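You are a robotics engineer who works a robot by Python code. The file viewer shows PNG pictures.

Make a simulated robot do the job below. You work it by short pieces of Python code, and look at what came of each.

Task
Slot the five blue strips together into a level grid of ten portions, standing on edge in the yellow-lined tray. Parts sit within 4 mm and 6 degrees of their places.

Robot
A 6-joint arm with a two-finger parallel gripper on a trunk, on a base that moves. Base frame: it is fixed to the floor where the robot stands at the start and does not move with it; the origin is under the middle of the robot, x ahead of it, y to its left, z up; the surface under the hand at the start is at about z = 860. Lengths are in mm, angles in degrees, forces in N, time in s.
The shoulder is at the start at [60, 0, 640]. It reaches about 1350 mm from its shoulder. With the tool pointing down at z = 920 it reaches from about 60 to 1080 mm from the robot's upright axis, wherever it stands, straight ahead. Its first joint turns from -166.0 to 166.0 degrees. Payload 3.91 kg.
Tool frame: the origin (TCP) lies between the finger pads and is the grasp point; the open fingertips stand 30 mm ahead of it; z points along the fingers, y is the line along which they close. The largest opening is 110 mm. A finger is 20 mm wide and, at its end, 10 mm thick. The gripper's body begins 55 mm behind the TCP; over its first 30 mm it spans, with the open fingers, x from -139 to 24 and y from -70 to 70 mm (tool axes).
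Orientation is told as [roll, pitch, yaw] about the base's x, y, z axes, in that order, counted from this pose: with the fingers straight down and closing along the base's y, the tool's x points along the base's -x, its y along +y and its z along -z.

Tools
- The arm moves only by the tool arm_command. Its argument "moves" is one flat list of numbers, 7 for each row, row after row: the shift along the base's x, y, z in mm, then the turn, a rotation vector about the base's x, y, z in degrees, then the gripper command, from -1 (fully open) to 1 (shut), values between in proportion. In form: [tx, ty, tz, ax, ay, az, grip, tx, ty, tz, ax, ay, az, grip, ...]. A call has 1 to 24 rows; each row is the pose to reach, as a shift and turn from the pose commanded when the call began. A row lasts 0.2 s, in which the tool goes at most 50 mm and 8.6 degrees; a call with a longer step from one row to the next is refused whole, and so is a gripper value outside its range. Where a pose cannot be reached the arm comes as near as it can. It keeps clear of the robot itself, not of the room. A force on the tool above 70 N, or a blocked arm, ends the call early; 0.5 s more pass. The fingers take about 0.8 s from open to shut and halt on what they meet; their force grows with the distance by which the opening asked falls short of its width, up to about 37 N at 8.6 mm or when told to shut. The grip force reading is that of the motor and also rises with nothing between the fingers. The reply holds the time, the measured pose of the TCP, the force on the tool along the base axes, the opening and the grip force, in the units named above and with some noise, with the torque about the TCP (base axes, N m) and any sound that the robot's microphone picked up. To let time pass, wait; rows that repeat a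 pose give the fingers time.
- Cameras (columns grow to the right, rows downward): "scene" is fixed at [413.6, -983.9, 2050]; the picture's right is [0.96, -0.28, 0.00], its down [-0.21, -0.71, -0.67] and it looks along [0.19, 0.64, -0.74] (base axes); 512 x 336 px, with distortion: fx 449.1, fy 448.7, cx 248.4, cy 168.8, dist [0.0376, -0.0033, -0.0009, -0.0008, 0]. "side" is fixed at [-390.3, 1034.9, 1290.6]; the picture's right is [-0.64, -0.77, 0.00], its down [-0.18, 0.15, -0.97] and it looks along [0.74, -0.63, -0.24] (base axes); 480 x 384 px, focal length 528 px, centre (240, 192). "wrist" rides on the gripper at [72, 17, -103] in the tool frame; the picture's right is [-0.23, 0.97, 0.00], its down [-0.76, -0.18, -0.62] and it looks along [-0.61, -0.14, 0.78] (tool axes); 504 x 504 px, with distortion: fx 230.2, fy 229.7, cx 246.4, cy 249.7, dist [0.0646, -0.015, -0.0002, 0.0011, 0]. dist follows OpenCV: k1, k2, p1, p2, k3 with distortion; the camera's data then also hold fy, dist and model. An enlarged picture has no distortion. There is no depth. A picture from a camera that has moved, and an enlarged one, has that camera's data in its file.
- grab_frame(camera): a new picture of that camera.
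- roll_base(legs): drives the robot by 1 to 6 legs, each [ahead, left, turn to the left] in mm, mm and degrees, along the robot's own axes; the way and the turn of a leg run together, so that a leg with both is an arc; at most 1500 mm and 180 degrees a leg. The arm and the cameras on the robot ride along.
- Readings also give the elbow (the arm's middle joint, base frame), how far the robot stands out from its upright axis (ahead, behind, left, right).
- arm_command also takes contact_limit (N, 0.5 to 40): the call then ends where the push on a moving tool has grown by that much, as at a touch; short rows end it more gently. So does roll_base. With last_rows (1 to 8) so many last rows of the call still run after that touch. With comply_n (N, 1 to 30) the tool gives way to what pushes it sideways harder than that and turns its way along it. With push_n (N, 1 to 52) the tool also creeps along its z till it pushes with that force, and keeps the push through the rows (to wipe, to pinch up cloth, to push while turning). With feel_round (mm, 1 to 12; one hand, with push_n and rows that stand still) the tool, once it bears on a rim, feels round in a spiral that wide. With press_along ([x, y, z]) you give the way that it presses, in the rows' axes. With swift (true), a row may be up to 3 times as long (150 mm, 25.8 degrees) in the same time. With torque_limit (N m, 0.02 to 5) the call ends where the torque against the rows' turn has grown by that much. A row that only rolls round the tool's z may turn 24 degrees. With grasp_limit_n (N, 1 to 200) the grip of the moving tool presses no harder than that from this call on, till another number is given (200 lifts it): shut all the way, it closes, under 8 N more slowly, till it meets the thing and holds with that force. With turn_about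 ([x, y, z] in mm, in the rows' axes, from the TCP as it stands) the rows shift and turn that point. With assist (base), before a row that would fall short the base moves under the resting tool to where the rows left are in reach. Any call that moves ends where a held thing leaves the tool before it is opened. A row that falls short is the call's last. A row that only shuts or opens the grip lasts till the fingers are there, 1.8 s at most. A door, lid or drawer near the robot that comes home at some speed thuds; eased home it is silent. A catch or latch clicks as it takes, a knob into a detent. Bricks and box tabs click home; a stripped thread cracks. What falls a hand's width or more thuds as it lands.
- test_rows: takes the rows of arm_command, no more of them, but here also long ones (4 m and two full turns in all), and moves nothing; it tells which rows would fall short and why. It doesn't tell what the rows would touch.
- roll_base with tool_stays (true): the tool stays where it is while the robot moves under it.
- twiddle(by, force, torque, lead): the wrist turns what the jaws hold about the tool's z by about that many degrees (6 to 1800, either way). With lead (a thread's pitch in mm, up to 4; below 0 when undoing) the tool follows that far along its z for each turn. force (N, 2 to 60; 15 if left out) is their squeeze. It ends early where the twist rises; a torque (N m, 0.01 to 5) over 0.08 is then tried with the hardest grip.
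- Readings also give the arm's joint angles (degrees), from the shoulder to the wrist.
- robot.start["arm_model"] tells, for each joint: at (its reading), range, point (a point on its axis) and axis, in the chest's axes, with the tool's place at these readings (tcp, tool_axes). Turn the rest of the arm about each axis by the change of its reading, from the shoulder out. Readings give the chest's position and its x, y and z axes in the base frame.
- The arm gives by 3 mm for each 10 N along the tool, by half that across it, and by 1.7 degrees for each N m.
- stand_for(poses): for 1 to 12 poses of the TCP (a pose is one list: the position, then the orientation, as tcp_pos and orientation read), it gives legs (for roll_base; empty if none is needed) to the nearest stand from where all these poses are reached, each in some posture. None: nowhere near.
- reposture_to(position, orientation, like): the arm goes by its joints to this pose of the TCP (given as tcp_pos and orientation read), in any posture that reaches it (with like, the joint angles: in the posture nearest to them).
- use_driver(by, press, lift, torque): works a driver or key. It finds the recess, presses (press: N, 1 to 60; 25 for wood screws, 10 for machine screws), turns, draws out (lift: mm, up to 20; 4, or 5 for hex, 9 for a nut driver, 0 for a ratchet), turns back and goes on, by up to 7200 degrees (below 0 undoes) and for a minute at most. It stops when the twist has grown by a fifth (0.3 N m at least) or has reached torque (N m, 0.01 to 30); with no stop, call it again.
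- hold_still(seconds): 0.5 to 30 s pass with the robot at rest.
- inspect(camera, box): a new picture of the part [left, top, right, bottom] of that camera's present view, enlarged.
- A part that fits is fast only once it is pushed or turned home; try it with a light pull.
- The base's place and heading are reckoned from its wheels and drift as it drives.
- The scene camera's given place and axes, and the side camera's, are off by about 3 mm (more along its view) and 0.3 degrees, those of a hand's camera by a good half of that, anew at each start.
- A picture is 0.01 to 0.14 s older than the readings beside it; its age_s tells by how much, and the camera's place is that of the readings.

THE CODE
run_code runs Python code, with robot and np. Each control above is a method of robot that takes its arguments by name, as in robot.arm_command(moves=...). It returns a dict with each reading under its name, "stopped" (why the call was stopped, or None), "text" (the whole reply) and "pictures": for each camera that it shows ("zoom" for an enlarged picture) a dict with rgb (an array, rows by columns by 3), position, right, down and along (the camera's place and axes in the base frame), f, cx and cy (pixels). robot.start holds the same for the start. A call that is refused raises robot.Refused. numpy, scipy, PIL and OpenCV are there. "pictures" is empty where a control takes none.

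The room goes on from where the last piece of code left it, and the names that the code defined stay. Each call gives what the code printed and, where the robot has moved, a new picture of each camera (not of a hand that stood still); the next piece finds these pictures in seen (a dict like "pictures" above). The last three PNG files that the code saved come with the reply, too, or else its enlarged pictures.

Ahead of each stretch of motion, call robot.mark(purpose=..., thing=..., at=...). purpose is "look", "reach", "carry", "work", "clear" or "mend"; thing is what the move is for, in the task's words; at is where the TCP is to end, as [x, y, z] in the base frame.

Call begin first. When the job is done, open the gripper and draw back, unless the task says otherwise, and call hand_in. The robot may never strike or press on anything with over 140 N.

Request:
begin()

```text
The code runs in /workdir/runs/start0.
time_s: 0.0
tcp_pos: [586.2, 148.5, 1185.8]
orientation: [0.0, 0.0, 0.0]
wrist_force: [-1.0, -0.5, -0.2]
torque: [0.0, -0.01, -0.02]
finger_gap: 110.1
grasp_force: 0.0
joint angles: [-15.7, -2.7, 0.0, 80.9, -0.1, 101.7, 15.7]
elbow: [76.2, 5.7, 1236.6]
robot x, y, heading: [-1.6, 2.1, -0.1]
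stands out: [728.0, 305.0, 305.0, 305.0]
chest position: [61.2, 1.1, 639.0]
chest axes: [[1.0, 0.0, -0.0027], [0.0, 1.0, -0.0005], [0.0027, 0.0005, 1.0]]
at 0 s; pictures: scene, wrist, side
```

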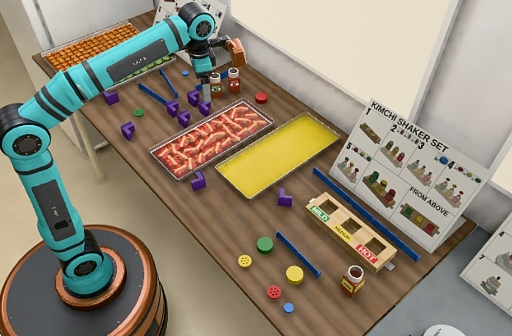

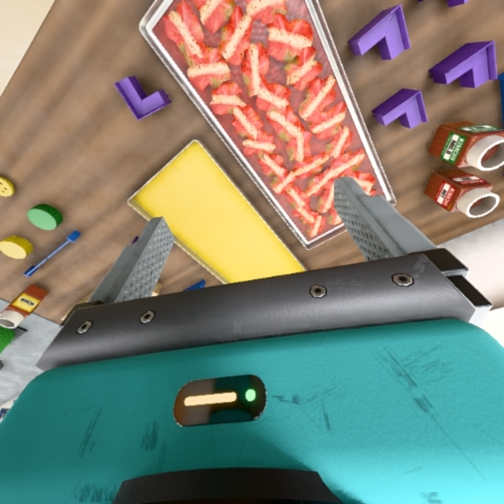

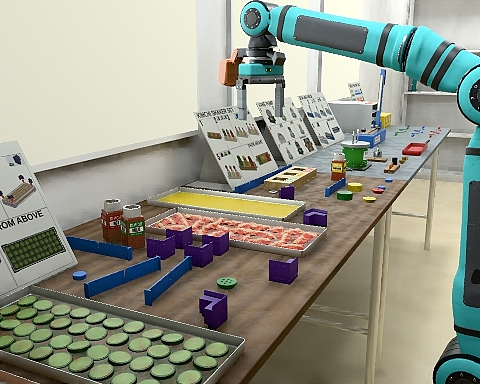

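```python
import numpy as np, cv2
from PIL import Image
print(robot.start.keys())
print(robot.start['arm_model'])
for k,v in robot.start['pictures'].items():
    print(k,{a:b for a,b in v.items() if a!='rgb'}, v['rgb'].shape)
def insp(cam,box,name=None):
    r=robot.inspect(camera=cam,box=box)
    p=r['pictures']['zoom']
    if name: Image.fromarray(p['rgb']).save(name)
    return p
z1=insp('scene',[260,150,440,290],'z1.png')
z2=insp('scene',[100,40,240,150],'z2.png')
z3=insp('side',[40,210,220,330],'z3.png')
print({a:b for a,b in z1.items() if a!='rgb'}, z1['rgb'].shape)
```

```text
dict_keys(['stopped', 'text', 'time_s', 'tcp_pos', 'orientation', 'wrist_force', 'torque', 'finger_gap', 'grasp_force', 'joint angles', 'elbow', 'robot x, y, heading', 'stands out', 'chest position', 'chest axes', 'pictures', 'arm_model'])
{'at': [-15.7, -2.75, 0.0, 80.93, -0.05, 101.7, 15.65], 'range': [[-164.0, 164.0], [-84.0, 118.0], [0.0, 0.0], [2.0, 147.0], [-164.0, 164.0], [-115.0, 115.0], [-172.0, 172.0]], 'point': [[-1.3, -0.2, -149.3], [-1.7, -0.3, 0.7], [-10.4, -2.7, 178.3], [13.8, 4.2, 595.1], [169.5, 48.0, 676.6], [519.9, 146.5, 753.8], [520.3, 146.5, 683.8]], 'axis': [[0.0027, 0.0005, -1.0], [-0.2706, 0.9627, -0.0003], [0.0, 0.0, 0.0], [-0.2706, 0.9627, -0.0003], [0.9417, 0.2647, 0.2075], [-0.2704, 0.9627, -0.0011], [0.0049, 0.0002, -1.0]], 'slides': [False, False, False, False, False, False, False], 'tcp': [520.9, 146.5, 548.8], 'tool_axes': [[-1.0, -0.0006, -0.0049], [-0.0006, 1.0, 0.0002], [0.0049, 0.0002, -1.0]]}
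scene {'position': array([ 413.6, -983.9, 2050. ]), 'right': array([ 0.9596, -0.2813,  0.    ]), 'down': array([-0.2094, -0.7143, -0.6678]), 'along': array([ 0.1878,  0.6408, -0.7443]), 'f': 449.1, 'cx': 248.4, 'cy': 168.8, 'fy': 448.7, 'dist': array([ 0.0376, -0.0033, -0.0009, -0.0008,  0.    ]), 'model': 'radial', 'age_s': 0.108} (336, 512, 3)
wrist {'position': array([ 514. ,  163.5, 1289. ]), 'right': array([ 0.2267,  0.974 , -0.0023]), 'down': array([ 0.762 , -0.1759,  0.6232]), 'along': array([ 0.6067, -0.143 , -0.782 ]), 'f': 230.2, 'cx': 246.4, 'cy': 249.7, 'fy': 229.7, 'dist': array([ 0.0646, -0.015 , -0.0002,  0.0011,  0.    ]), 'model': 'radial', 'age_s': 0.131} (504, 504, 3)
side {'position': array([-390.3, 1034.9, 1290.6]), 'right': array([-0.6437, -0.7653,  0.    ]), 'down': array([-0.181 ,  0.1522, -0.9716]), 'along': array([ 0.7436, -0.6254, -0.2365]), 'f': 527.5, 'cx': 240.0, 'cy': 192.0, 'age_s': 0.112} (384, 480, 3)
{'position': array([ 413.6, -983.9, 2050. ]), 'right': array([ 0.9596, -0.2813,  0.    ]), 'down': array([-0.2094, -0.7143, -0.6678]), 'along': array([ 0.1878,  0.6408, -0.7443]), 'f': 1068.8, 'cx': 15.4, 'cy': 44.6, 'age_s': 0.108} (333, 512, 3)
at 0 s; pictures: z1.png, z2.png, z3.png
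```

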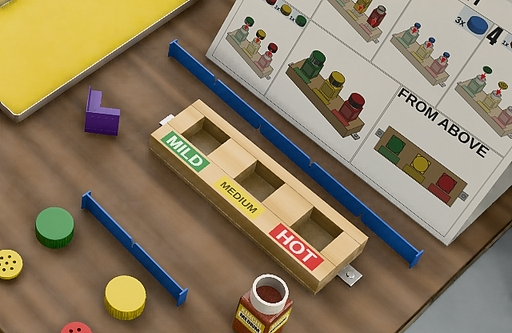

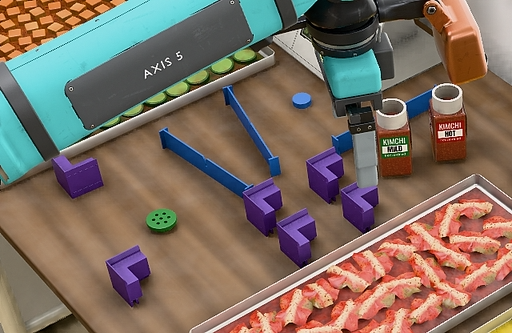

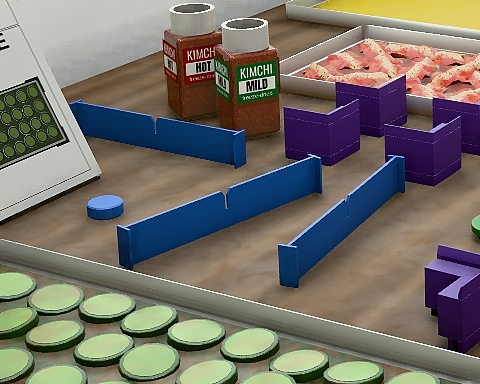

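```python
z1=insp('scene',[305,160,375,215],'z1.png')
z2=insp('scene',[360,205,430,270],'z2.png')
z3=insp('side',[80,250,170,305],'z3.png')
```

```text
at 0 s; pictures: z1.png, z2.png, z3.png
```

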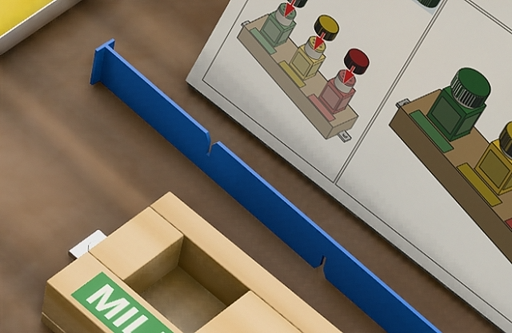

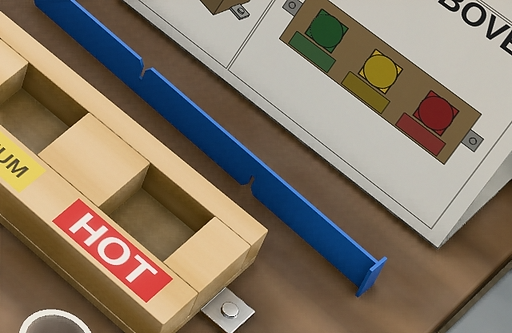

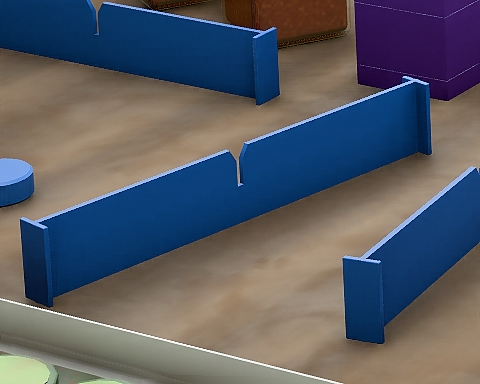

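```python
z1=insp('scene',[265,225,335,280],'z1.png')
z2=insp('side',[135,250,205,310],'z2.png')
z3=insp('scene',[205,100,355,205],'z3.png')
```

```text
at 0 s; pictures: z1.png, z2.png, z3.png
```

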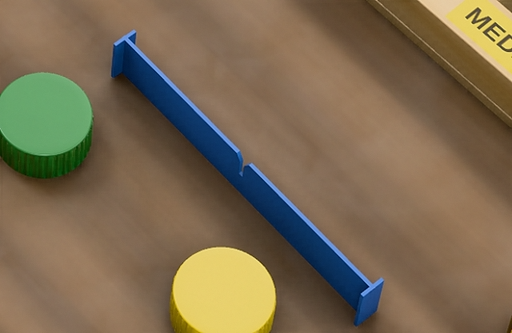

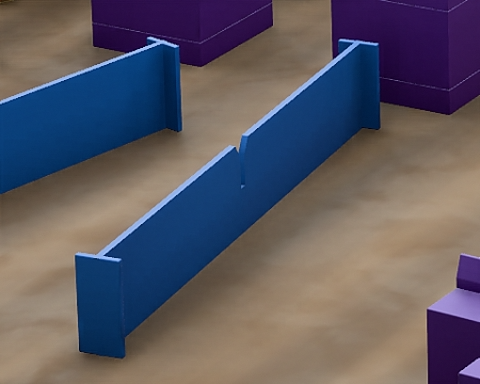

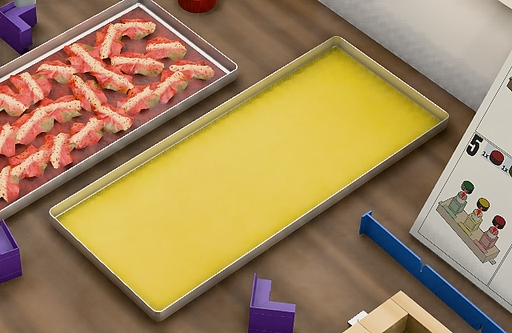

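```python
z1=insp('side',[190,0,340,130],'z1.png')
z2=insp('scene',[160,10,270,115],'z2.png')
z3=insp('wrist',[110,110,330,330],'z3.png')
print({a:b for a,b in z3.items() if a!='rgb'}, z3['rgb'].shape)
```

```text
{'position': array([ 514. ,  163.5, 1289. ]), 'right': array([ 0.2267,  0.974 , -0.0023]), 'down': array([ 0.762 , -0.1759,  0.6232]), 'along': array([ 0.6067, -0.143 , -0.782 ]), 'f': 535.0, 'cx': 311.2, 'cy': 318.3, 'age_s': 0.131} (504, 504, 3)
at 0 s; pictures: z1.png, z2.png, z3.png
```

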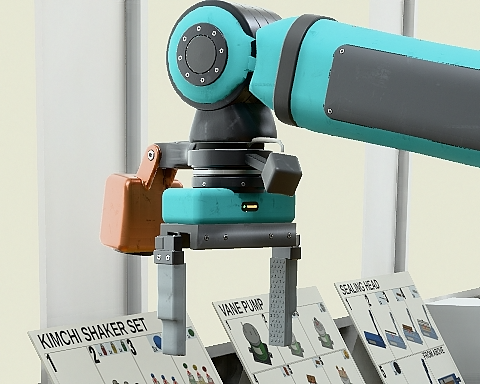

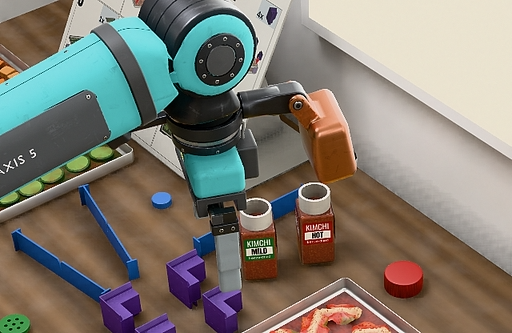

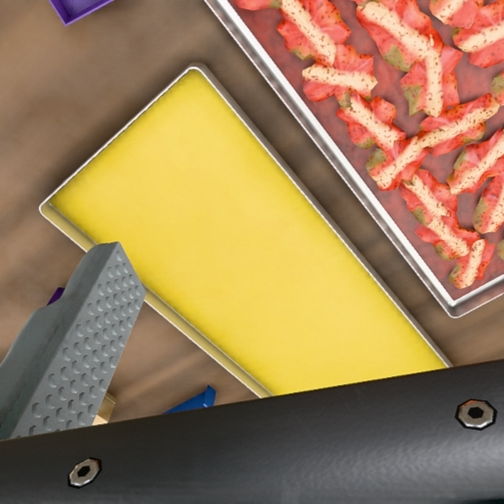

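```python
from scipy.spatial.transform import Rotation as Rot
from scipy.optimize import least_squares
from scipy import ndimage as ndi
np.set_printoptions(precision=2,suppress=True,linewidth=150)
def camR(p):
    R=np.array([p['right'],p['down'],p['along']],float)
    u,s,vt=np.linalg.svd(R); return u@vt
def proj(p,X):
    X=np.atleast_2d(np.array(X,float)); c=(X-p['position'])@camR(p).T
    x=c[:,0]/c[:,2]; y=c[:,1]/c[:,2]
    if 'dist' in p:
        k1,k2,p1,p2,k3=p['dist']; r2=x*x+y*y; g=1+k1*r2+k2*r2**2+k3*r2**3
        x,y=x*g+2*p1*x*y+p2*(r2+2*x*x), y*g+p1*(r2+2*y*y)+2*p2*x*y
    return np.c_[p['f']*x+p['cx'],p.get('fy',p['f'])*y+p['cy']]
def ray(p,uv):
    x=(uv[0]-p['cx'])/p['f']; y=(uv[1]-p['cy'])/p.get('fy',p['f'])
    if 'dist' in p:
        x,y=cv2.undistortPoints(np.array([[[x,y]]],float),np.eye(3),np.array(p['dist'],float))[0,0]
    d=camR(p).T@np.array([x,y,1.]); return d/np.linalg.norm(d)
def onz(p,uv,z):
    d=ray(p,uv); return p['position']+d*(z-p['position'][2])/d[2]
def tri(obs):
    A=np.zeros((3,3));b=np.zeros(3)
    for p,uv in obs:
        d=ray(p,uv);M=np.eye(3)-np.outer(d,d);A+=M;b+=M@p['position']
    X=np.linalg.solve(A,b)
    return X,[round(float(np.linalg.norm(np.cross(X-p['position'],ray(p,uv)))),2) for p,uv in obs]
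def mosaic(cam,box,scale=6):
    """undistorted high-res picture of a part of a camera's view"""
    base=robot.grab_frame(camera=cam)['pictures'][cam]
    H,W=base['rgb'].shape[:2]
    f=base['f']*scale
    cs=np.array([camR(base)@ray(base,c) for c in [(box[0],box[1]),(box[2],box[1]),(box[0],box[3]),(box[2],box[3])]])
    cs=cs[:,:2]/cs[:,2:]*f
    x0,y0=np.floor(cs.min(0));x1,y1=np.ceil(cs.max(0))
    w,h=int(x1-x0),int(y1-y0)
    acc=np.zeros((h,w,3),np.float32);wt=np.zeros((h,w),np.float32)
    tw,th=W/scale,H/scale
    nx=max(1,int(np.ceil((box[2]-box[0]-tw)/(tw*.85)))+1);ny=max(1,int(np.ceil((box[3]-box[1]-th)/(th*.85)))+1)
    ps=[]
    for a in np.linspace(box[0],max(box[0],box[2]-tw),nx):
        for b in np.linspace(box[1],max(box[1],box[3]-th),ny):
            a=min(a,W-tw);b=min(b,H-th)
            z=insp(cam,[float(a),float(b),float(a+tw),float(b+th)]);ps.append(z)
            s=f/z['f'];M=np.array([[s,0,-x0-s*z['cx']],[0,s,-y0-s*z['cy']]])
            hh,ww=z['rgb'].shape[:2]
            m=np.minimum.outer(np.minimum(np.arange(hh),np.arange(hh)[::-1]),np.minimum(np.arange(ww),np.arange(ww)[::-1])).clip(0,20).astype(np.float32)
            acc+=cv2.warpAffine(z['rgb'].astype(np.float32)*m[...,None],M,(w,h));wt+=cv2.warpAffine(m,M,(w,h))
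    out={k:np.mean([q[k] for q in ps],0) for k in ['position','right','down','along']}
    out.update(f=f,cx=-x0,cy=-y0,rgb=(acc/np.maximum(wt,1e-3)[...,None]).clip(0,255).astype(np.uint8),cam=cam)
    return out
import time
t=time.time()
S0=mosaic('scene',[90,55,440,320]); print(S0['rgb'].shape,time.time()-t)
D0=mosaic('side',[30,150,400,340]); print(D0['rgb'].shape,time.time()-t)
W0=mosaic('wrist',[0,0,504,340],4); print(W0['rgb'].shape,time.time()-t)
def topdown(p,z,xr,yr,res=1.0,grid=100):
    xs=np.arange(xr[1],xr[0],-res);ys=np.arange(yr[1],yr[0],-res)
    X,Y=np.meshgrid(xs,ys,indexing='ij')
    uv=proj(p,np.c_[X.ravel(),Y.ravel(),np.full(X.size,z)]).astype(np.float32)
    im=cv2.remap(p['rgb'],uv[:,0].reshape(X.shape),uv[:,1].reshape(X.shape),cv2.INTER_LINEAR)
    if grid:
        for x in np.arange(np.ceil(xr[0]/grid)*grid,xr[1],grid):
            r=int((xr[1]-x)/res);cv2.line(im,(0,r),(im.shape[1],r),(255,255,255),1);cv2.putText(im,str(int(x)),(2,r-2),0,.4,(0,255,255),1)
        for y in np.arange(np.ceil(yr[0]/grid)*grid,yr[1],grid):
            c=int((yr[1]-y)/res);cv2.line(im,(c,0),(c,im.shape[0]),(255,255,255),1);cv2.putText(im,str(int(y)),(c+2,12),0,.4,(0,255,255),1)
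    return im
def save(im,name): Image.fromarray(np.ascontiguousarray(im)).save(name)
save(topdown(S0,860,(250,1300),(-650,950),1.2),'top.png')
save(cv2.resize(D0['rgb'],None,fx=.6,fy=.6,interpolation=cv2.INTER_AREA),'d.png')
save(cv2.resize(W0['rgb'],None,fx=.6,fy=.6,interpolation=cv2.INTER_AREA),'w.png')
```

```text
(1579, 2084, 3) 12.829987525939941
(1142, 2220, 3) 21.56155300140381
(1283, 1910, 3) 30.196662425994873
at 0 s; pictures: top.png, d.png, w.png
```

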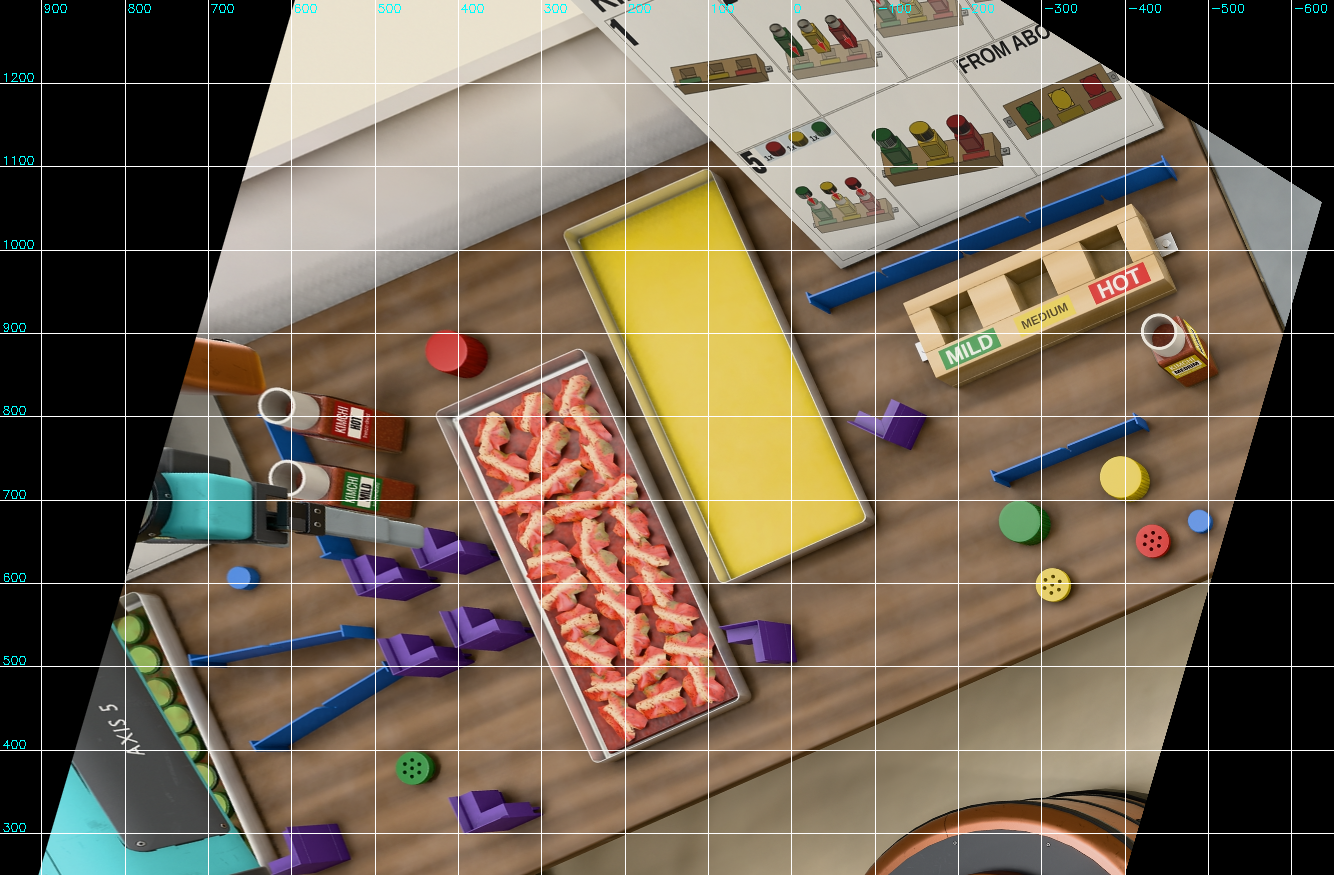

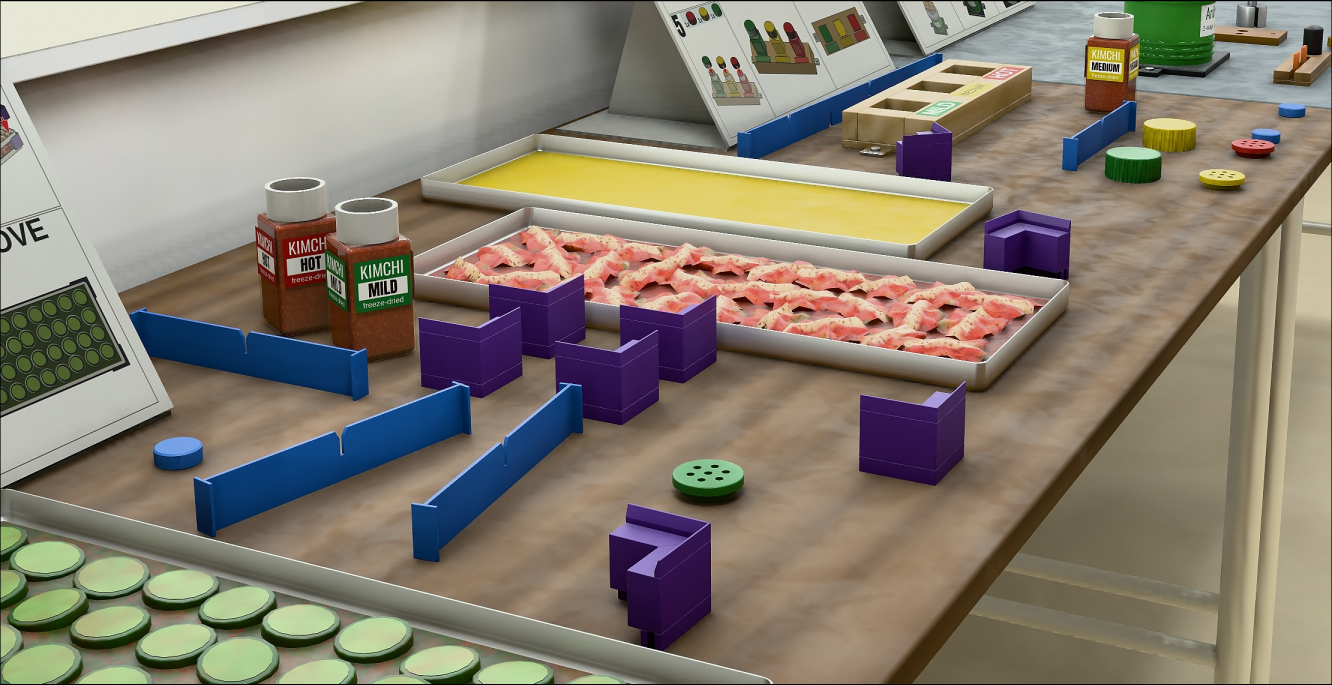

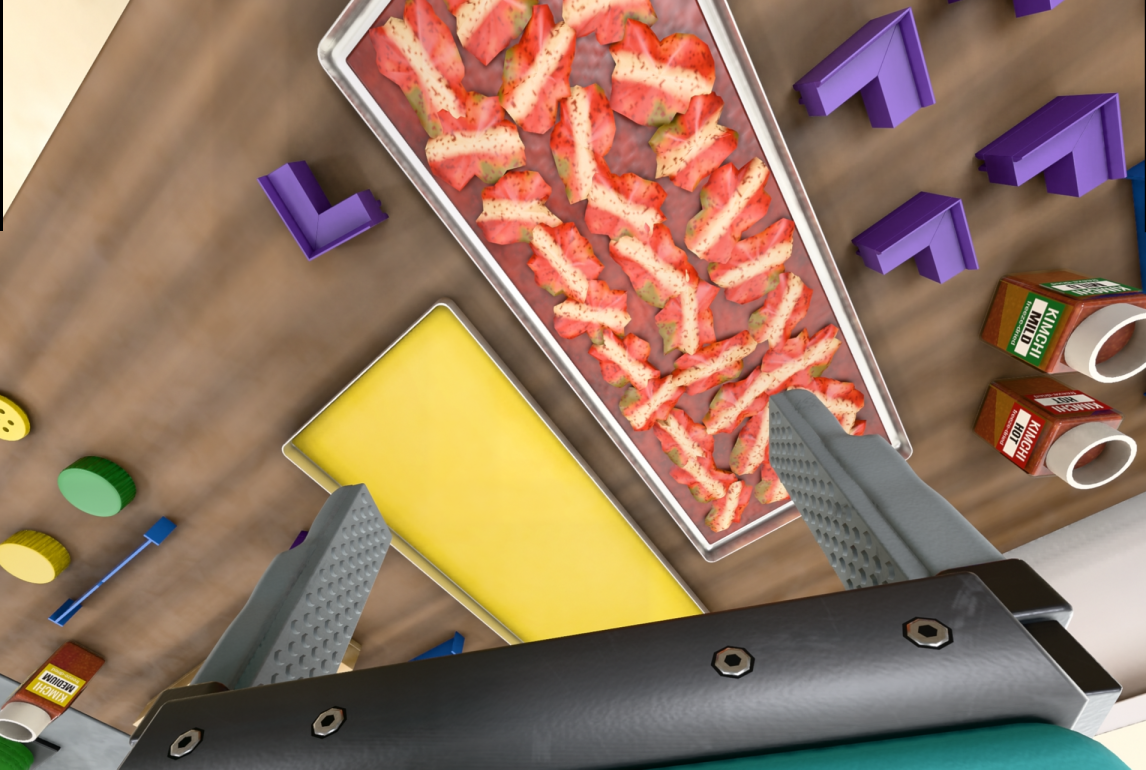

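```python
def td2uv(c,r): return proj(S0,[1300-1.2*r,950-1.2*c,860])[0]
def d2(u,v): return ((u+.5)/.6-.5,(v+.5)/.6-.5)
pts={'B1':((192,659),(204,480)),'B2':((343,629),(462,383)),'C1':((253,744),(425,505)),'E1':((994,474),(1070,138)),'E2':((1140,418),(1129,101)),'L1':((810,297),(744,133)),'L2':((1166,159),(937,55)),'A1':((320,540),(360,350))}
for k,(a,b) in pts.items():
    print(k,*tri([(S0,td2uv(*a)),(D0,d2(*b))]))
for k,a,b,c in [('T_nl',(705,579),(913,247),(443,299)),('T_nr',(865,513),(992,188),(283,449)),('T_fl',(566,235),(422,177),None),('T_fr',(722,169),(541,134),None)]:
    o=[(S0,td2uv(*a)),(D0,d2(*b))]
    print(k,*tri(o))
    if c: print('  ',*tri(o+[(W0,d2(*c))]))
def crop(p,X,half=200,s=2,name=None,over=None):
    c=proj(p,X)[0]
    hx,hy=(half,half) if np.isscalar(half) else half
    q=dict(p);q['f']=p['f']*s;q['cx']=(p['cx']-c[0]+hx)*s;q['cy']=(p['cy']-c[1]+hy)*s
    if 'fy' in p:q['fy']=p['fy']*s
    M=np.array([[s,0,(hx-c[0])*s],[0,s,(hy-c[1])*s]],float)
    q['rgb']=cv2.warpAffine(p['rgb'],M,(int(2*hx*s),int(2*hy*s)),flags=cv2.INTER_CUBIC)
    if name: save(q['rgb'],name)
    return q
crop(D0,[525,595,875],(280,170),2,'a.png');crop(D0,[640,-10,875],(280,170),2,'b.png');crop(S0,[660,0,875],(230,200),2,'c.png');
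```

```text
B1 [503.54 664.03 893.43] [5.16, 5.16]
B2 [537.89 487.16 894.4 ] [5.43, 5.43]
C1 [403.67 592.03 893.47] [6.25, 6.25]
E1 [ 718.4  -267.71  894.98] [4.01, 4.01]
E2 [ 785.23 -435.89  894.21] [2.34, 2.34]
L1 [924.97 -53.77 895.05] [3.43, 3.43]
L2 [1085.14 -467.62  894.43] [3.96, 3.96]
A1 [637.64 504.26 895.91] [10.74, 10.74]
T_nl [591.57  66.52 888.91] [11.45, 11.45]
   [589.42  65.39 889.47] [13.22, 9.85, 4.03]
T_nr [ 673.02 -112.74  885.03] [6.83, 6.83]
   [ 669.66 -109.06  882.59] [9.57, 5.79, 6.06]
T_fl [1002.44  239.91  886.18] [2.64, 2.64]
T_fr [1083.5    62.61  881.84] [1.25, 1.25]
at 0 s; pictures: a.png, b.png, c.png
```

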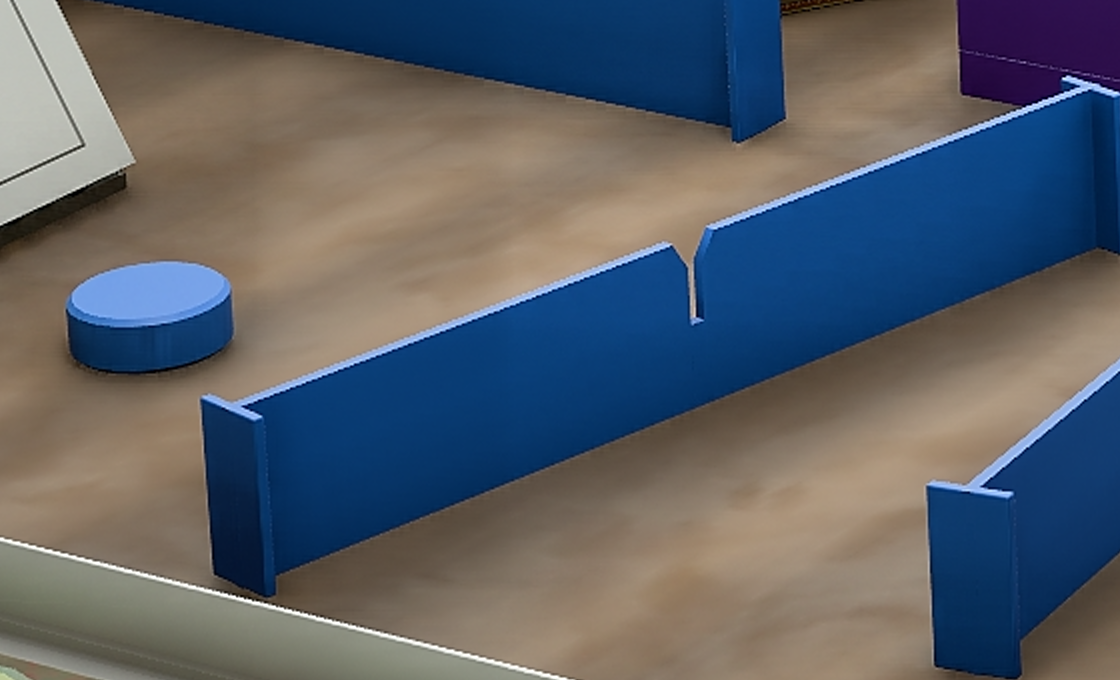

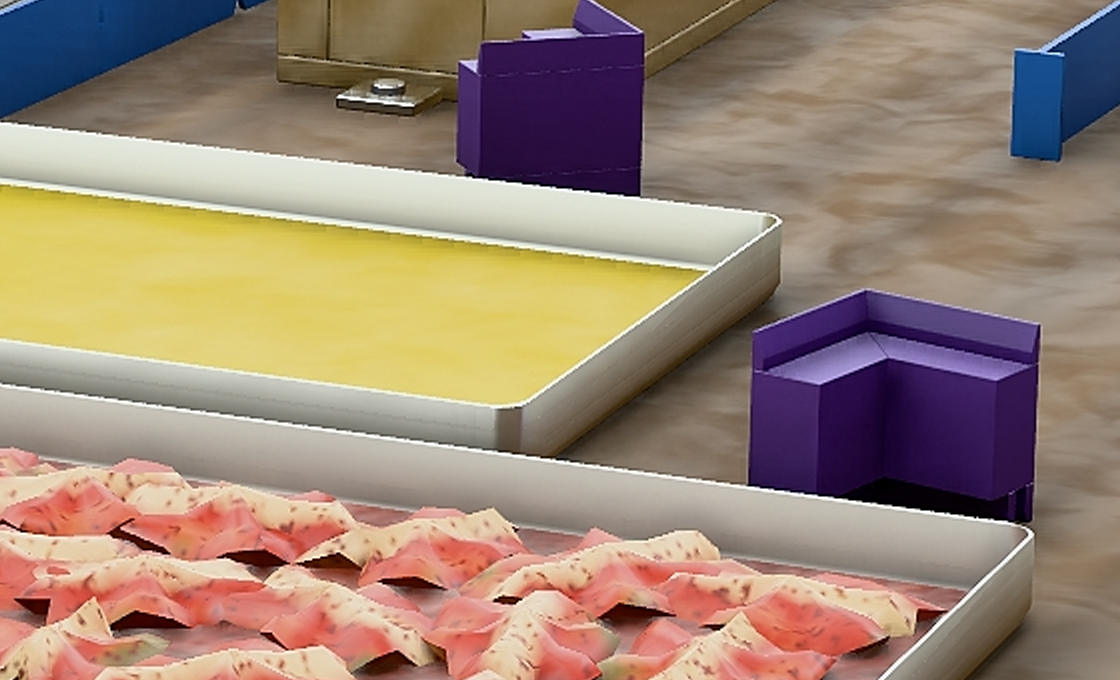

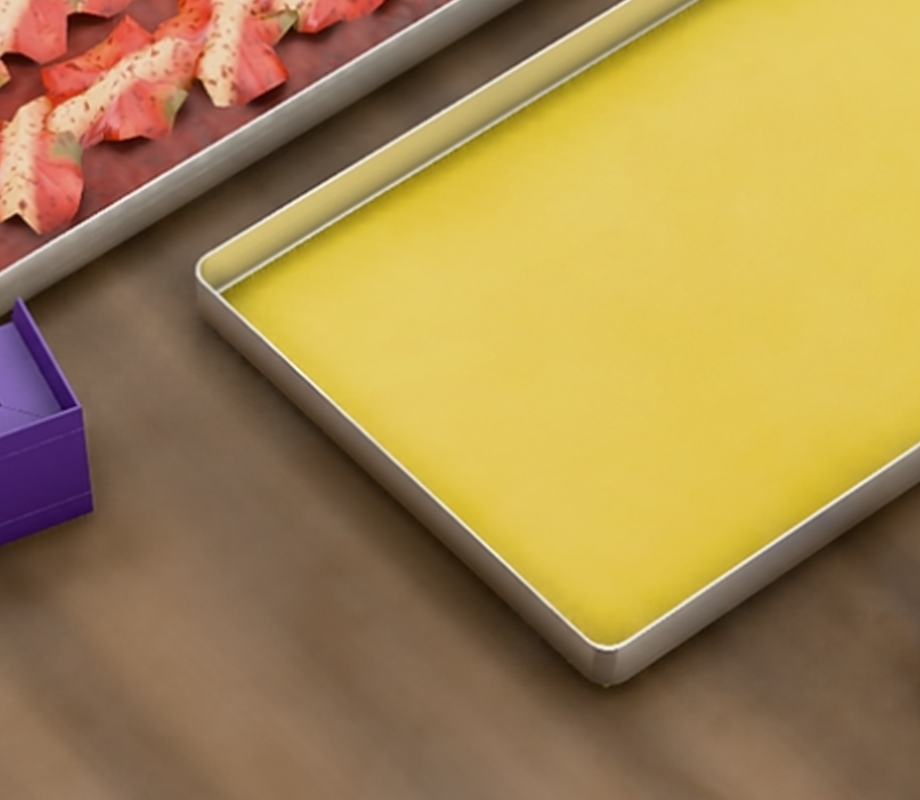

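```python
for i in range(5):
    r=robot.grab_frame(camera='wrist')
    p=r['pictures']['wrist']
    print({k:v for k,v in r.items() if k not in('pictures','text')}, p['position'],p['along']*100)
print(r['text'])
crop(W0,[640,-10,875],(260,220),2,'a.png');crop(W0,[750,-350,875],(130,130),4,'b.png');crop(S0,[1040,150,875],(230,200),2,'c.png');
```

```text
{'stopped': None, 'taken': ''} [ 514.   163.5 1289. ] [ 60.67 -14.3  -78.2 ]
{'stopped': None, 'taken': ''} [ 514.   163.5 1289. ] [ 60.67 -14.3  -78.2 ]
{'stopped': None, 'taken': ''} [ 514.   163.5 1289. ] [ 60.67 -14.3  -78.2 ]
{'stopped': None, 'taken': ''} [ 514.   163.5 1289. ] [ 60.67 -14.3  -78.2 ]
{'stopped': None, 'taken': ''} [ 514.   163.5 1289. ] [ 60.67 -14.3  -78.2 ]
taken
at 0 s; pictures: a.png, b.png, c.png
```

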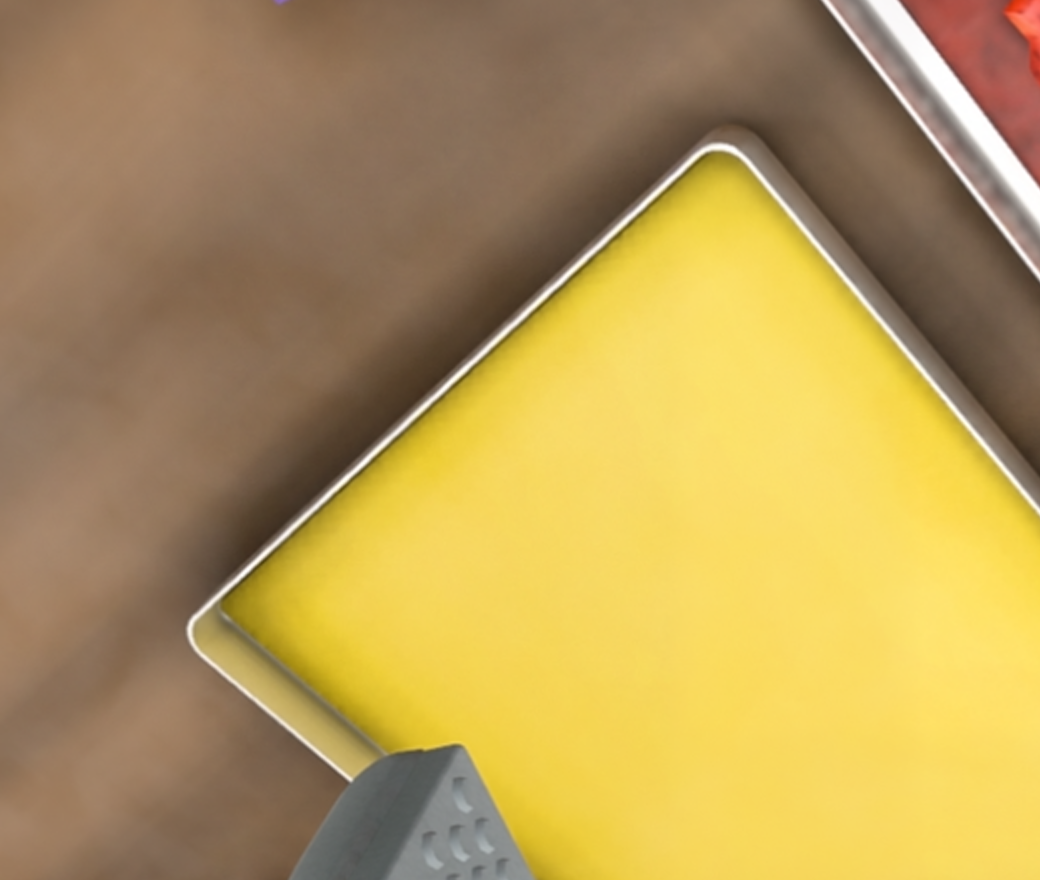

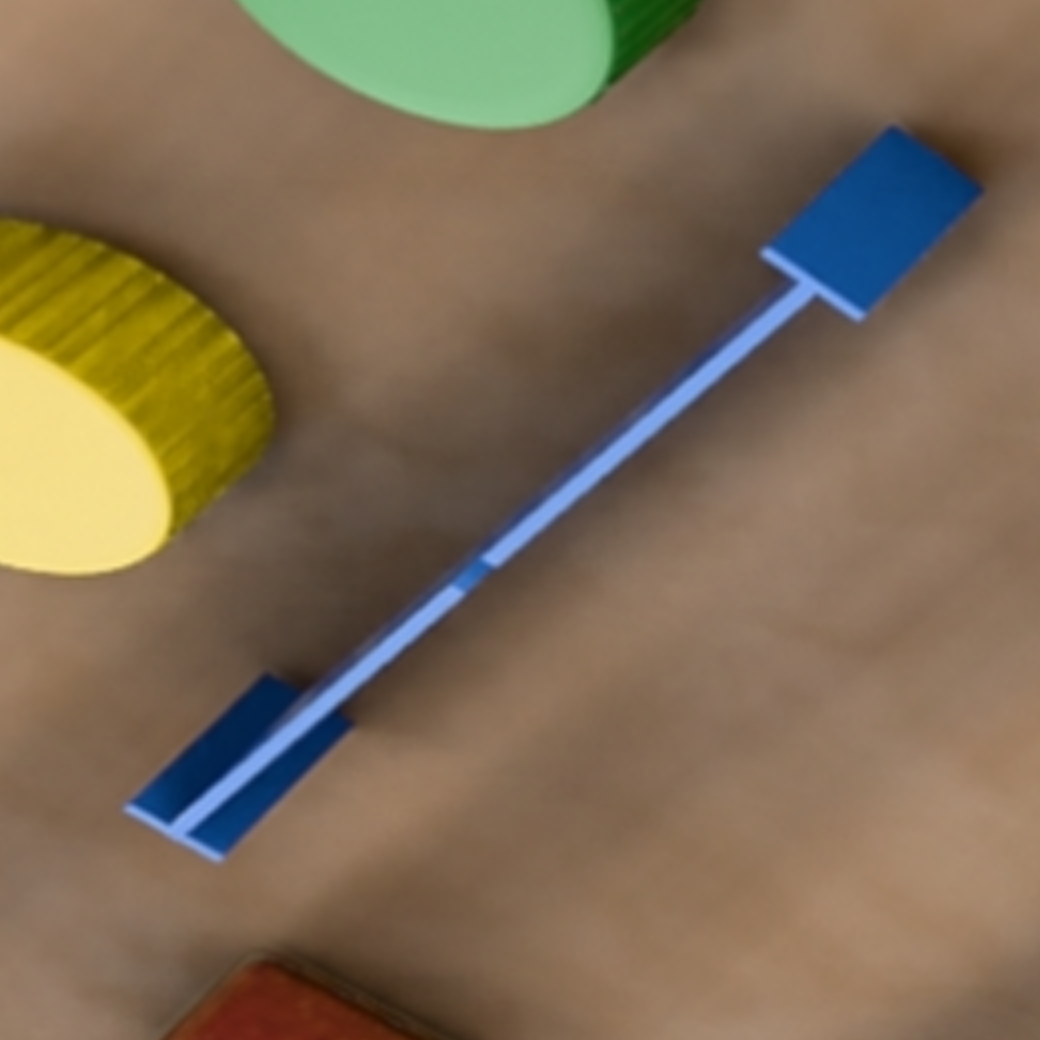

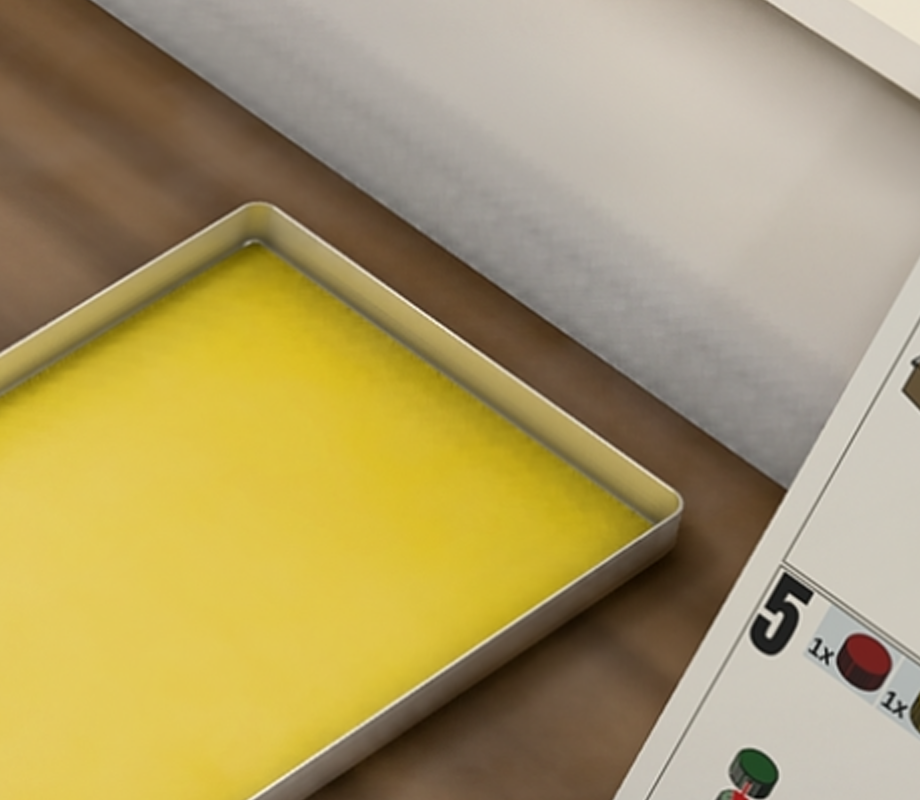

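```python
P={};PR={}
def par(n,v,s): P[n]=float(v);PR[n]=(float(v),float(s))
for c,sp,sr in [('scene',4,.3),('side',4,.3),('wrist',1.8,.18)]:
    for i in range(3): par(f'{c}.p{i}',0,sp*(1.5 if i==2 else 1));par(f'{c}.r{i}',0,sr)
    par(c+'.b',0,.7)
for n,v,s in [('zt',860,5),('Ls',182,5),('Ll',446,5),('H',35,3),('t',3,1),('Wf',20,3),('tf',2,1),('sw',3.6,1),('cw',10,2),('ch',5,2),('sd',17.5,2),('pitch',89,3),('TL',457,8),('TW',196,8),('TH',20,5),('zf',1.5,1)]: par(n,v,s)
OBJ={}
def addobj(n,kind,x,y,yaw,base='table',flip=False,s=15):
    OBJ[n]=dict(kind=kind,base=base,flip=flip);par(n+'.x',x,s);par(n+'.y',y,s);par(n+'.a',yaw,8)
def addfree(n,kind,T,sp=(5,5,5),sr=(3,3,3),base='free'):
    OBJ[n]=dict(kind=kind,base=base,T=T.copy())
    for i in range(3): par(f'{n}.p{i}',0,sp[i]);par(f'{n}.r{i}',0,sr[i])
def rv(v): return cv2.Rodrigues(np.radians(np.array(v,float)))[0]
def mk(R,p): T=np.eye(4);T[:3,:3]=R;T[:3,3]=p;return T
def d6(P,n): return mk(rv([P[f'{n}.r{i}'] for i in range(3)]),[P[f'{n}.p{i}'] for i in range(3)])
def app(T,X): return np.asarray(X,float)@T[:3,:3].T+T[:3,3]
inv=np.linalg.inv
def pose(n,P=P):
    o=OBJ[n]
    if o['base'] in('free','tool'): return o['T']@d6(P,n)
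    R=rv([0,0,P[n+'.a']])
    if o['kind']=='tray': return mk(R,[P[n+'.x'],P[n+'.y'],P['zt']])
    if o['flip']: R=R@np.diag([1,-1,-1.])
    return mk(R,[P[n+'.x'],P[n+'.y'],P['zt']+P['H']/2+(P['zf'] if o['base']=='tray' else 0)])
def shape(kind,P=P,topo=False):
    if kind=='tray':
        a,b,h=P['TL']/2,P['TW']/2,P['TH'];r=12
        V=np.array([[-a+r,-b,h],[a-r,-b,h],[a,-b+r,h],[a,b-r,h],[a-r,b,h],[-a+r,b,h],[-a,b-r,h],[-a,-b+r,h]])
        return (V,[(0,1),(2,3),(4,5),(6,7)],[]) if topo else V
    L=P['Ls'] if kind=='s' else P['Ll'];h=P['H']/2;t=P['t']/2;tf=P['tf'];w=P['Wf']/2
    sw,cw,ch,sd=P['sw']/2,P['cw']/2,P['ch'],P['sd']
    up,dn=([0],[]) if kind=='s' else ([-1.5*P['pitch'],.5*P['pitch']],[1.5*P['pitch'],-.5*P['pitch']])
    e=L/2-tf;pl=[(-e,h)]
    sl=[(-cw,h),(-sw,h-ch),(-sw,h-sd),(sw,h-sd),(sw,h-ch),(cw,h)]
    for c in up: pl+=[(c+a,b) for a,b in sl]
    pl+=[(e,h),(e,-h)]
    for c in dn: pl+=[(c-a,-b) for a,b in sl]
    pl+=[(-e,-h)]
    V=[];E=[];F=[]
    for poly,y in [(pl,t),([(e,h),(L/2,h),(L/2,-h),(e,-h)],w),([(-e,h),(-L/2,h),(-L/2,-h),(-e,-h)],w)]:
        k=len(V);n=len(poly);V+=[(a,-y,b) for a,b in poly]+[(a,y,b) for a,b in poly]
        if topo:
            F+=[list(range(k,k+n)),list(range(k+n,k+2*n))]
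            for i in range(n):
                j=(i+1)%n;E+=[(k+i,k+j),(k+n+i,k+n+j),(k+i,k+n+i)];F.append([k+i,k+j,k+n+j,k+n+i])
    return (np.array(V),E,F) if topo else np.array(V)
VIEWS={};OBS={}
def camT(p): return mk(camR(p).T,p['position'])
def addview(n,p,sp=.4,sr=.08,epoch=None):
    im=p['rgb'].astype(np.float32)
    p['blue']=cv2.GaussianBlur((im[...,2]-im[...,0])-1.5*np.clip(im[...,0]-im[...,1],0,None)*(im[...,2]>im[...,0]),(0,0),.8)
    p['lum']=cv2.GaussianBlur(im.min(2),(0,0),.7);p['T']=camT(p);p['epoch']=epoch
    VIEWS[n]=p
    if p['cam']=='wrist':
        for i in range(3): par(f'{n}.p{i}',0,sp);par(f'{n}.r{i}',0,sr)
def vT(v,P=P):
    p=VIEWS[v]
    if p['cam']!='wrist': return p['T']@d6(P,p['cam'])
    T=p['T']@d6(P,v)@d6(P,'wrist')
    return d6(P,p['epoch'])@T if p['epoch'] else T
def vcam(v):
    q=dict(VIEWS[v]);T=vT(v);q.update(position=T[:3,3],right=T[:3,0],down=T[:3,1],along=T[:3,2]);return q
def rel(v,n,P=P):
    if OBJ[n]['base']=='tool':
        if VIEWS[v]['cam']=='wrist': return inv(MOUNT@d6(P,'wrist'))@pose(n,P)
        return inv(vT(v,P))@vT(VIEWS[v]['with'],P)@inv(MOUNT@d6(P,'wrist'))@pose(n,P)
    return inv(vT(v,P))@pose(n,P)
def pix(p,C): return C[:,:2]/np.maximum(C[:,2:],1)*p['f']+[p['cx'],p['cy']]
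def silh(v,names):
    p=VIEWS[v];m=np.zeros(p['rgb'].shape[:2],np.uint8)
    for n in names:
        V,E,F=shape(OBJ[n]['kind'],P,True);C=app(rel(v,n),V)
        for f in F:
            c=C[f];o=[]
            for a,b in zip(c,np.roll(c,-1,0)):
                if a[2]>15:o.append(a)
                if (a[2]>15)!=(b[2]>15):o.append(a+(b-a)*(15-a[2])/(b[2]-a[2]))
            if len(o)>2: cv2.fillPoly(m,[np.round(pix(p,np.array(o))*16).astype(np.int32)],1,shift=4)
    return m
def samp(im,U,order=1): return ndi.map_coordinates(im,[U[...,1],U[...,0]],order=order,mode='nearest')
def match(v,n,rad=8,others=(),step=6):
    p=VIEWS[v];kind=OBJ[n]['kind'];V,E,F=shape(kind,P,True);C=app(rel(v,n),V)
    h,w=p['rgb'].shape[:2];out=[]
    m=silh(v,[k for k in set([n,*others]) if OBJ[k]['kind']!='tray'])
    s=np.arange(-rad-4,rad+4.01,.5)
    for i,j in E:
        A,B=C[i],C[j]
        if max(A[2],B[2])<25: continue
        if A[2]<25:A=A+(B-A)*(25-A[2])/(B[2]-A[2])
        if B[2]<25:B=B+(A-B)*(25-B[2])/(A[2]-B[2])
        a,b=pix(p,np.array([A,B]));l=np.linalg.norm(b-a)
        if l<7: continue
        d=(b-a)/l;nn=np.array([-d[1],d[0]])
        U=a+np.linspace(3,l-3,max(2,int(l/2)))[:,None]*d
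        U=U[(U[:,0]>rad+8)&(U[:,0]<w-rad-8)&(U[:,1]>rad+8)&(U[:,1]<h-rad-8)]
        if len(U)==0: continue
        U=U[np.unique(np.linspace(0,len(U)-1,int(np.clip(len(U)*2/step,3,40))).astype(int))]
        for u in U:
            if 'occ' in p and p['occ'][int(u[1]),int(u[0])]: continue
            if kind=='tray':
                if samp(m,u+np.array([-5,0,5])[:,None]*nn,0).any(): continue
                g=samp(p['lum'],u+s[:,None]*nn)
                if g.min()<1: continue
                k=int(np.clip(round(2*(1.5+1.0*p['f']/C[[i,j],2].mean())),4,8))
                r=np.minimum(g[8:-8]-g[8-k:len(g)-8-k],g[8:-8]-g[8+k:len(g)-8+k]);q=r.argmax()
                if r[q]<14 or q in(0,len(r)-1): continue
                seg=g[8+q-k:8+q+k+1];ww=np.clip(seg-(max(seg[0],seg[-1])+seg.max())/2,0,None)
                out.append((i,j,*(u+nn*(ww@s[8+q-k:8+q+k+1]/ww.sum())),0))
            else:
                mp=samp(m,u+np.array([1.8,3.5])[:,None]*nn,0);mm=samp(m,u-np.array([1.8,3.5])[:,None]*nn,0)
                if mm[0] and not mp.any(): sg=1
                elif mp[0] and not mm.any(): sg=-1
                else: continue
                g=samp(p['blue'],u+s[:,None]*nn*sg)
                r=(g[4:-12]-g[12:-4])*(g[3:-13]>22)*(g[14:-2]<20);q=r.argmax()
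                if r[q]<22 or q in(0,len(r)-1): continue
                seg=g[q+2:q+15];ww=np.clip(-np.diff(seg),0,None)**2
                out.append((i,j,*(u+nn*sg*(ww@(s[q+2:q+14]+.25)/ww.sum())),sg))
    if out: OBS[(v,n)]=np.array(out)
    else: OBS.pop((v,n),None)
    return len(out)
def resid(v,n,P=P):
    p=VIEWS[v];o=OBS[(v,n)];C=app(rel(v,n,P),shape(OBJ[n]['kind'],P))
    l=np.cross(C[o[:,0].astype(int)],C[o[:,1].astype(int)]);l/=np.linalg.norm(l[:,:2],axis=1)[:,None]
    return l[:,0]*(o[:,2]-p['cx'])+l[:,1]*(o[:,3]-p['cy'])+l[:,2]*p['f']-o[:,4]*P[p['cam']+'.b']
class Tr(dict):
    def __getitem__(s,k): s.used.add(k);return dict.__getitem__(s,k)
SD={}
def solve(it=5,c=1.0,free=None,keys=None,sig=1.2):
    names=[k for k in P if free is None or free(k)];ix={k:i for i,k in enumerate(names)}
    for _ in range(it):
        A=np.diag([1/PR[k][1]**2 for k in names]);b=np.array([(PR[k][0]-P[k])/PR[k][1]**2 for k in names])
        for (v,n) in (keys or OBS):
            if (v,n) not in OBS: continue
            T=Tr(P);T.used=set();r=resid(v,n,T);u=[k for k in T.used if k in ix]
            if not u: continue
            J=np.zeros((len(r),len(u)))
            for a,k in enumerate(u):
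                P[k]+=1e-3;J[:,a]=(resid(v,n,P)-r)/1e-3;P[k]-=1e-3
            w=1/(1+(r/c)**2)/sig**2;ii=[ix[k] for k in u]
            A[np.ix_(ii,ii)]+=J.T@(J*w[:,None]);b[ii]-=J.T@(w*r)
        d=np.linalg.solve(A,b)
        for k in names:P[k]+=d[ix[k]]
    SD.update(zip(names,np.sqrt(np.diag(inv(A)))))
def report(keys=None):
    for k in (keys or OBS):
        if k in OBS: r=resid(*k);print(k,len(r),'med %.2f in %.2f'%(np.median(abs(r)),np.mean(abs(r)<1.5)))
def show(*pre): print(', '.join(f'{k}={P[k]:.2f}±{SD.get(k,0):.2f}' for k in P if (k.split('.')[0] in pre) or ('dims' in pre and '.' not in k)))
def overlay(v,names,name,box=None,s=None,pts=True):
    p=VIEWS[v];h,w=p['rgb'].shape[:2]
    if box is None:
        U=np.vstack([pix(p,app(rel(v,n),shape(OBJ[n]['kind']))) for n in names]);box=[max(0,U[:,0].min()-40),max(0,U[:,1].min()-40),min(w,U[:,0].max()+40),min(h,U[:,1].max()+40)]
    x0,y0,x1,y1=box;s=s or min(4,1100/(x1-x0),900/(y1-y0))
    im=cv2.warpAffine(p['rgb'] if s>.7 else cv2.GaussianBlur(p['rgb'],(0,0),.4/s),np.array([[s,0,-x0*s],[0,s,-y0*s]],float),(int((x1-x0)*s),int((y1-y0)*s)))
    for n in names:
        V,E,F=shape(OBJ[n]['kind'],P,True);C=app(rel(v,n),V)
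        for i,j in E:
            A,B=C[i],C[j]
            if max(A[2],B[2])<25: continue
            if A[2]<25:A=A+(B-A)*(25-A[2])/(B[2]-A[2])
            if B[2]<25:B=B+(A-B)*(25-B[2])/(A[2]-B[2])
            a,b=((pix(p,np.array([A,B]))-[x0,y0])*s*16).astype(int)
            cv2.line(im,tuple(map(int,a)),tuple(map(int,b)),(255,40,40),1,cv2.LINE_AA,4)
        if pts and (v,n) in OBS:
            for u in OBS[(v,n)][:,2:4]: cv2.circle(im,tuple(map(int,(u-[x0,y0])*s*16)),20,(0,255,0),-1,cv2.LINE_AA,4)
    save(im,name)
addview('S0',S0);addview('D0',D0);addview('W0',W0)
addobj('A','s',715,545,28);addobj('B','s',520,575,-79);addobj('C','s',450,515,-58);addobj('E','s',752,-352,-68.3);addobj('L','l',1005,-260,-68.8);addobj('T','tray',838,64,23.5)
# coarse start from the hand-picked points
hp=[('S0','B',-1,td2uv(192,659)),('S0','B',1,td2uv(343,629)),('S0','C',-1,td2uv(253,744)),('S0','E',-1,td2uv(994,474)),('S0','E',1,td2uv(1140,418)),('S0','L',-1,td2uv(810,297)),('S0','L',1,td2uv(1166,159)),
('D0','B',-1,d2(204,480)),('D0','B',1,d2(462,383)),('D0','C',-1,d2(425,505)),('D0','C',1,d2(571,384)),('D0','E',-1,d2(1070,138)),('D0','E',1,d2(1129,101)),('D0','L',-1,d2(744,133)),('D0','L',1,d2(937,55)),('D0','A',-1,d2(360,350)),('D0','A',1,d2(140,311)),('W0','E',-1,d2(151,540)),('W0','E',1,d2(56,622))]
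ks=[k for k in P if k.split('.')[0] in('A','B','C','E','L','scene','side','wrist','Ls','Ll','zt')]
def f(x):
    P.update(zip(ks,x));r=[(P[k]-PR[k][0])/PR[k][1] for k in ks]
    for v,n,e,uv in hp:
        L=P['Ls'] if n!='L' else P['Ll']
        r+=list((pix(VIEWS[v],app(rel(v,n),[[e*(L/2-1),0,P['H']/2]]))[0]-uv)/2)
    return r
sol=least_squares(f,[P[k] for k in ks]);f(sol.x);print(sol.cost)
show('dims');show('scene');show('side');show('wrist');show('A','B','C','E','L')
overlay('S0',['T','L','E'],'a.png');overlay('D0',['A','B','C','T'],'b.png');overlay('W0',['T','E'],'c.png')
```

```text
7.10714793879566
zt=855.18±0.00, Ls=182.24±0.00, Ll=446.14±0.00, H=35.00±0.00, t=3.00±0.00, Wf=20.00±0.00, tf=2.00±0.00, sw=3.60±0.00, cw=10.00±0.00, ch=5.00±0.00, sd=17.50±0.00, pitch=89.00±0.00, TL=457.00±0.00, TW=196.00±0.00, TH=20.00±0.00, zf=1.50±0.00
scene.p0=0.04±0.00, scene.r0=-0.18±0.00, scene.p1=0.88±0.00, scene.r1=-0.19±0.00, scene.p2=3.08±0.00, scene.r2=-0.13±0.00, scene.b=-0.00±0.00
side.p0=-0.94±0.00, side.r0=-0.08±0.00, side.p1=-0.19±0.00, side.r1=-0.08±0.00, side.p2=-0.81±0.00, side.r2=0.09±0.00, side.b=-0.00±0.00
wrist.p0=-0.26±0.00, wrist.r0=-0.09±0.00, wrist.p1=0.75±0.00, wrist.r1=-0.14±0.00, wrist.p2=-1.23±0.00, wrist.r2=-0.02±0.00, wrist.b=0.00±0.00
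A.x=707.20±0.00, A.y=542.90±0.00, A.a=24.04±0.00, B.x=516.37±0.00, B.y=576.99±0.00, B.a=-78.81±0.00, C.x=445.30±0.00, C.y=516.18±0.00, C.a=-58.71±0.00, E.x=750.45±0.00, E.y=-350.21±0.00, E.a=-68.02±0.00, L.x=1003.30±0.00, L.y=-257.96±0.00, L.a=-68.67±0.00
at 0 s; pictures: a.png, b.png, c.png
```

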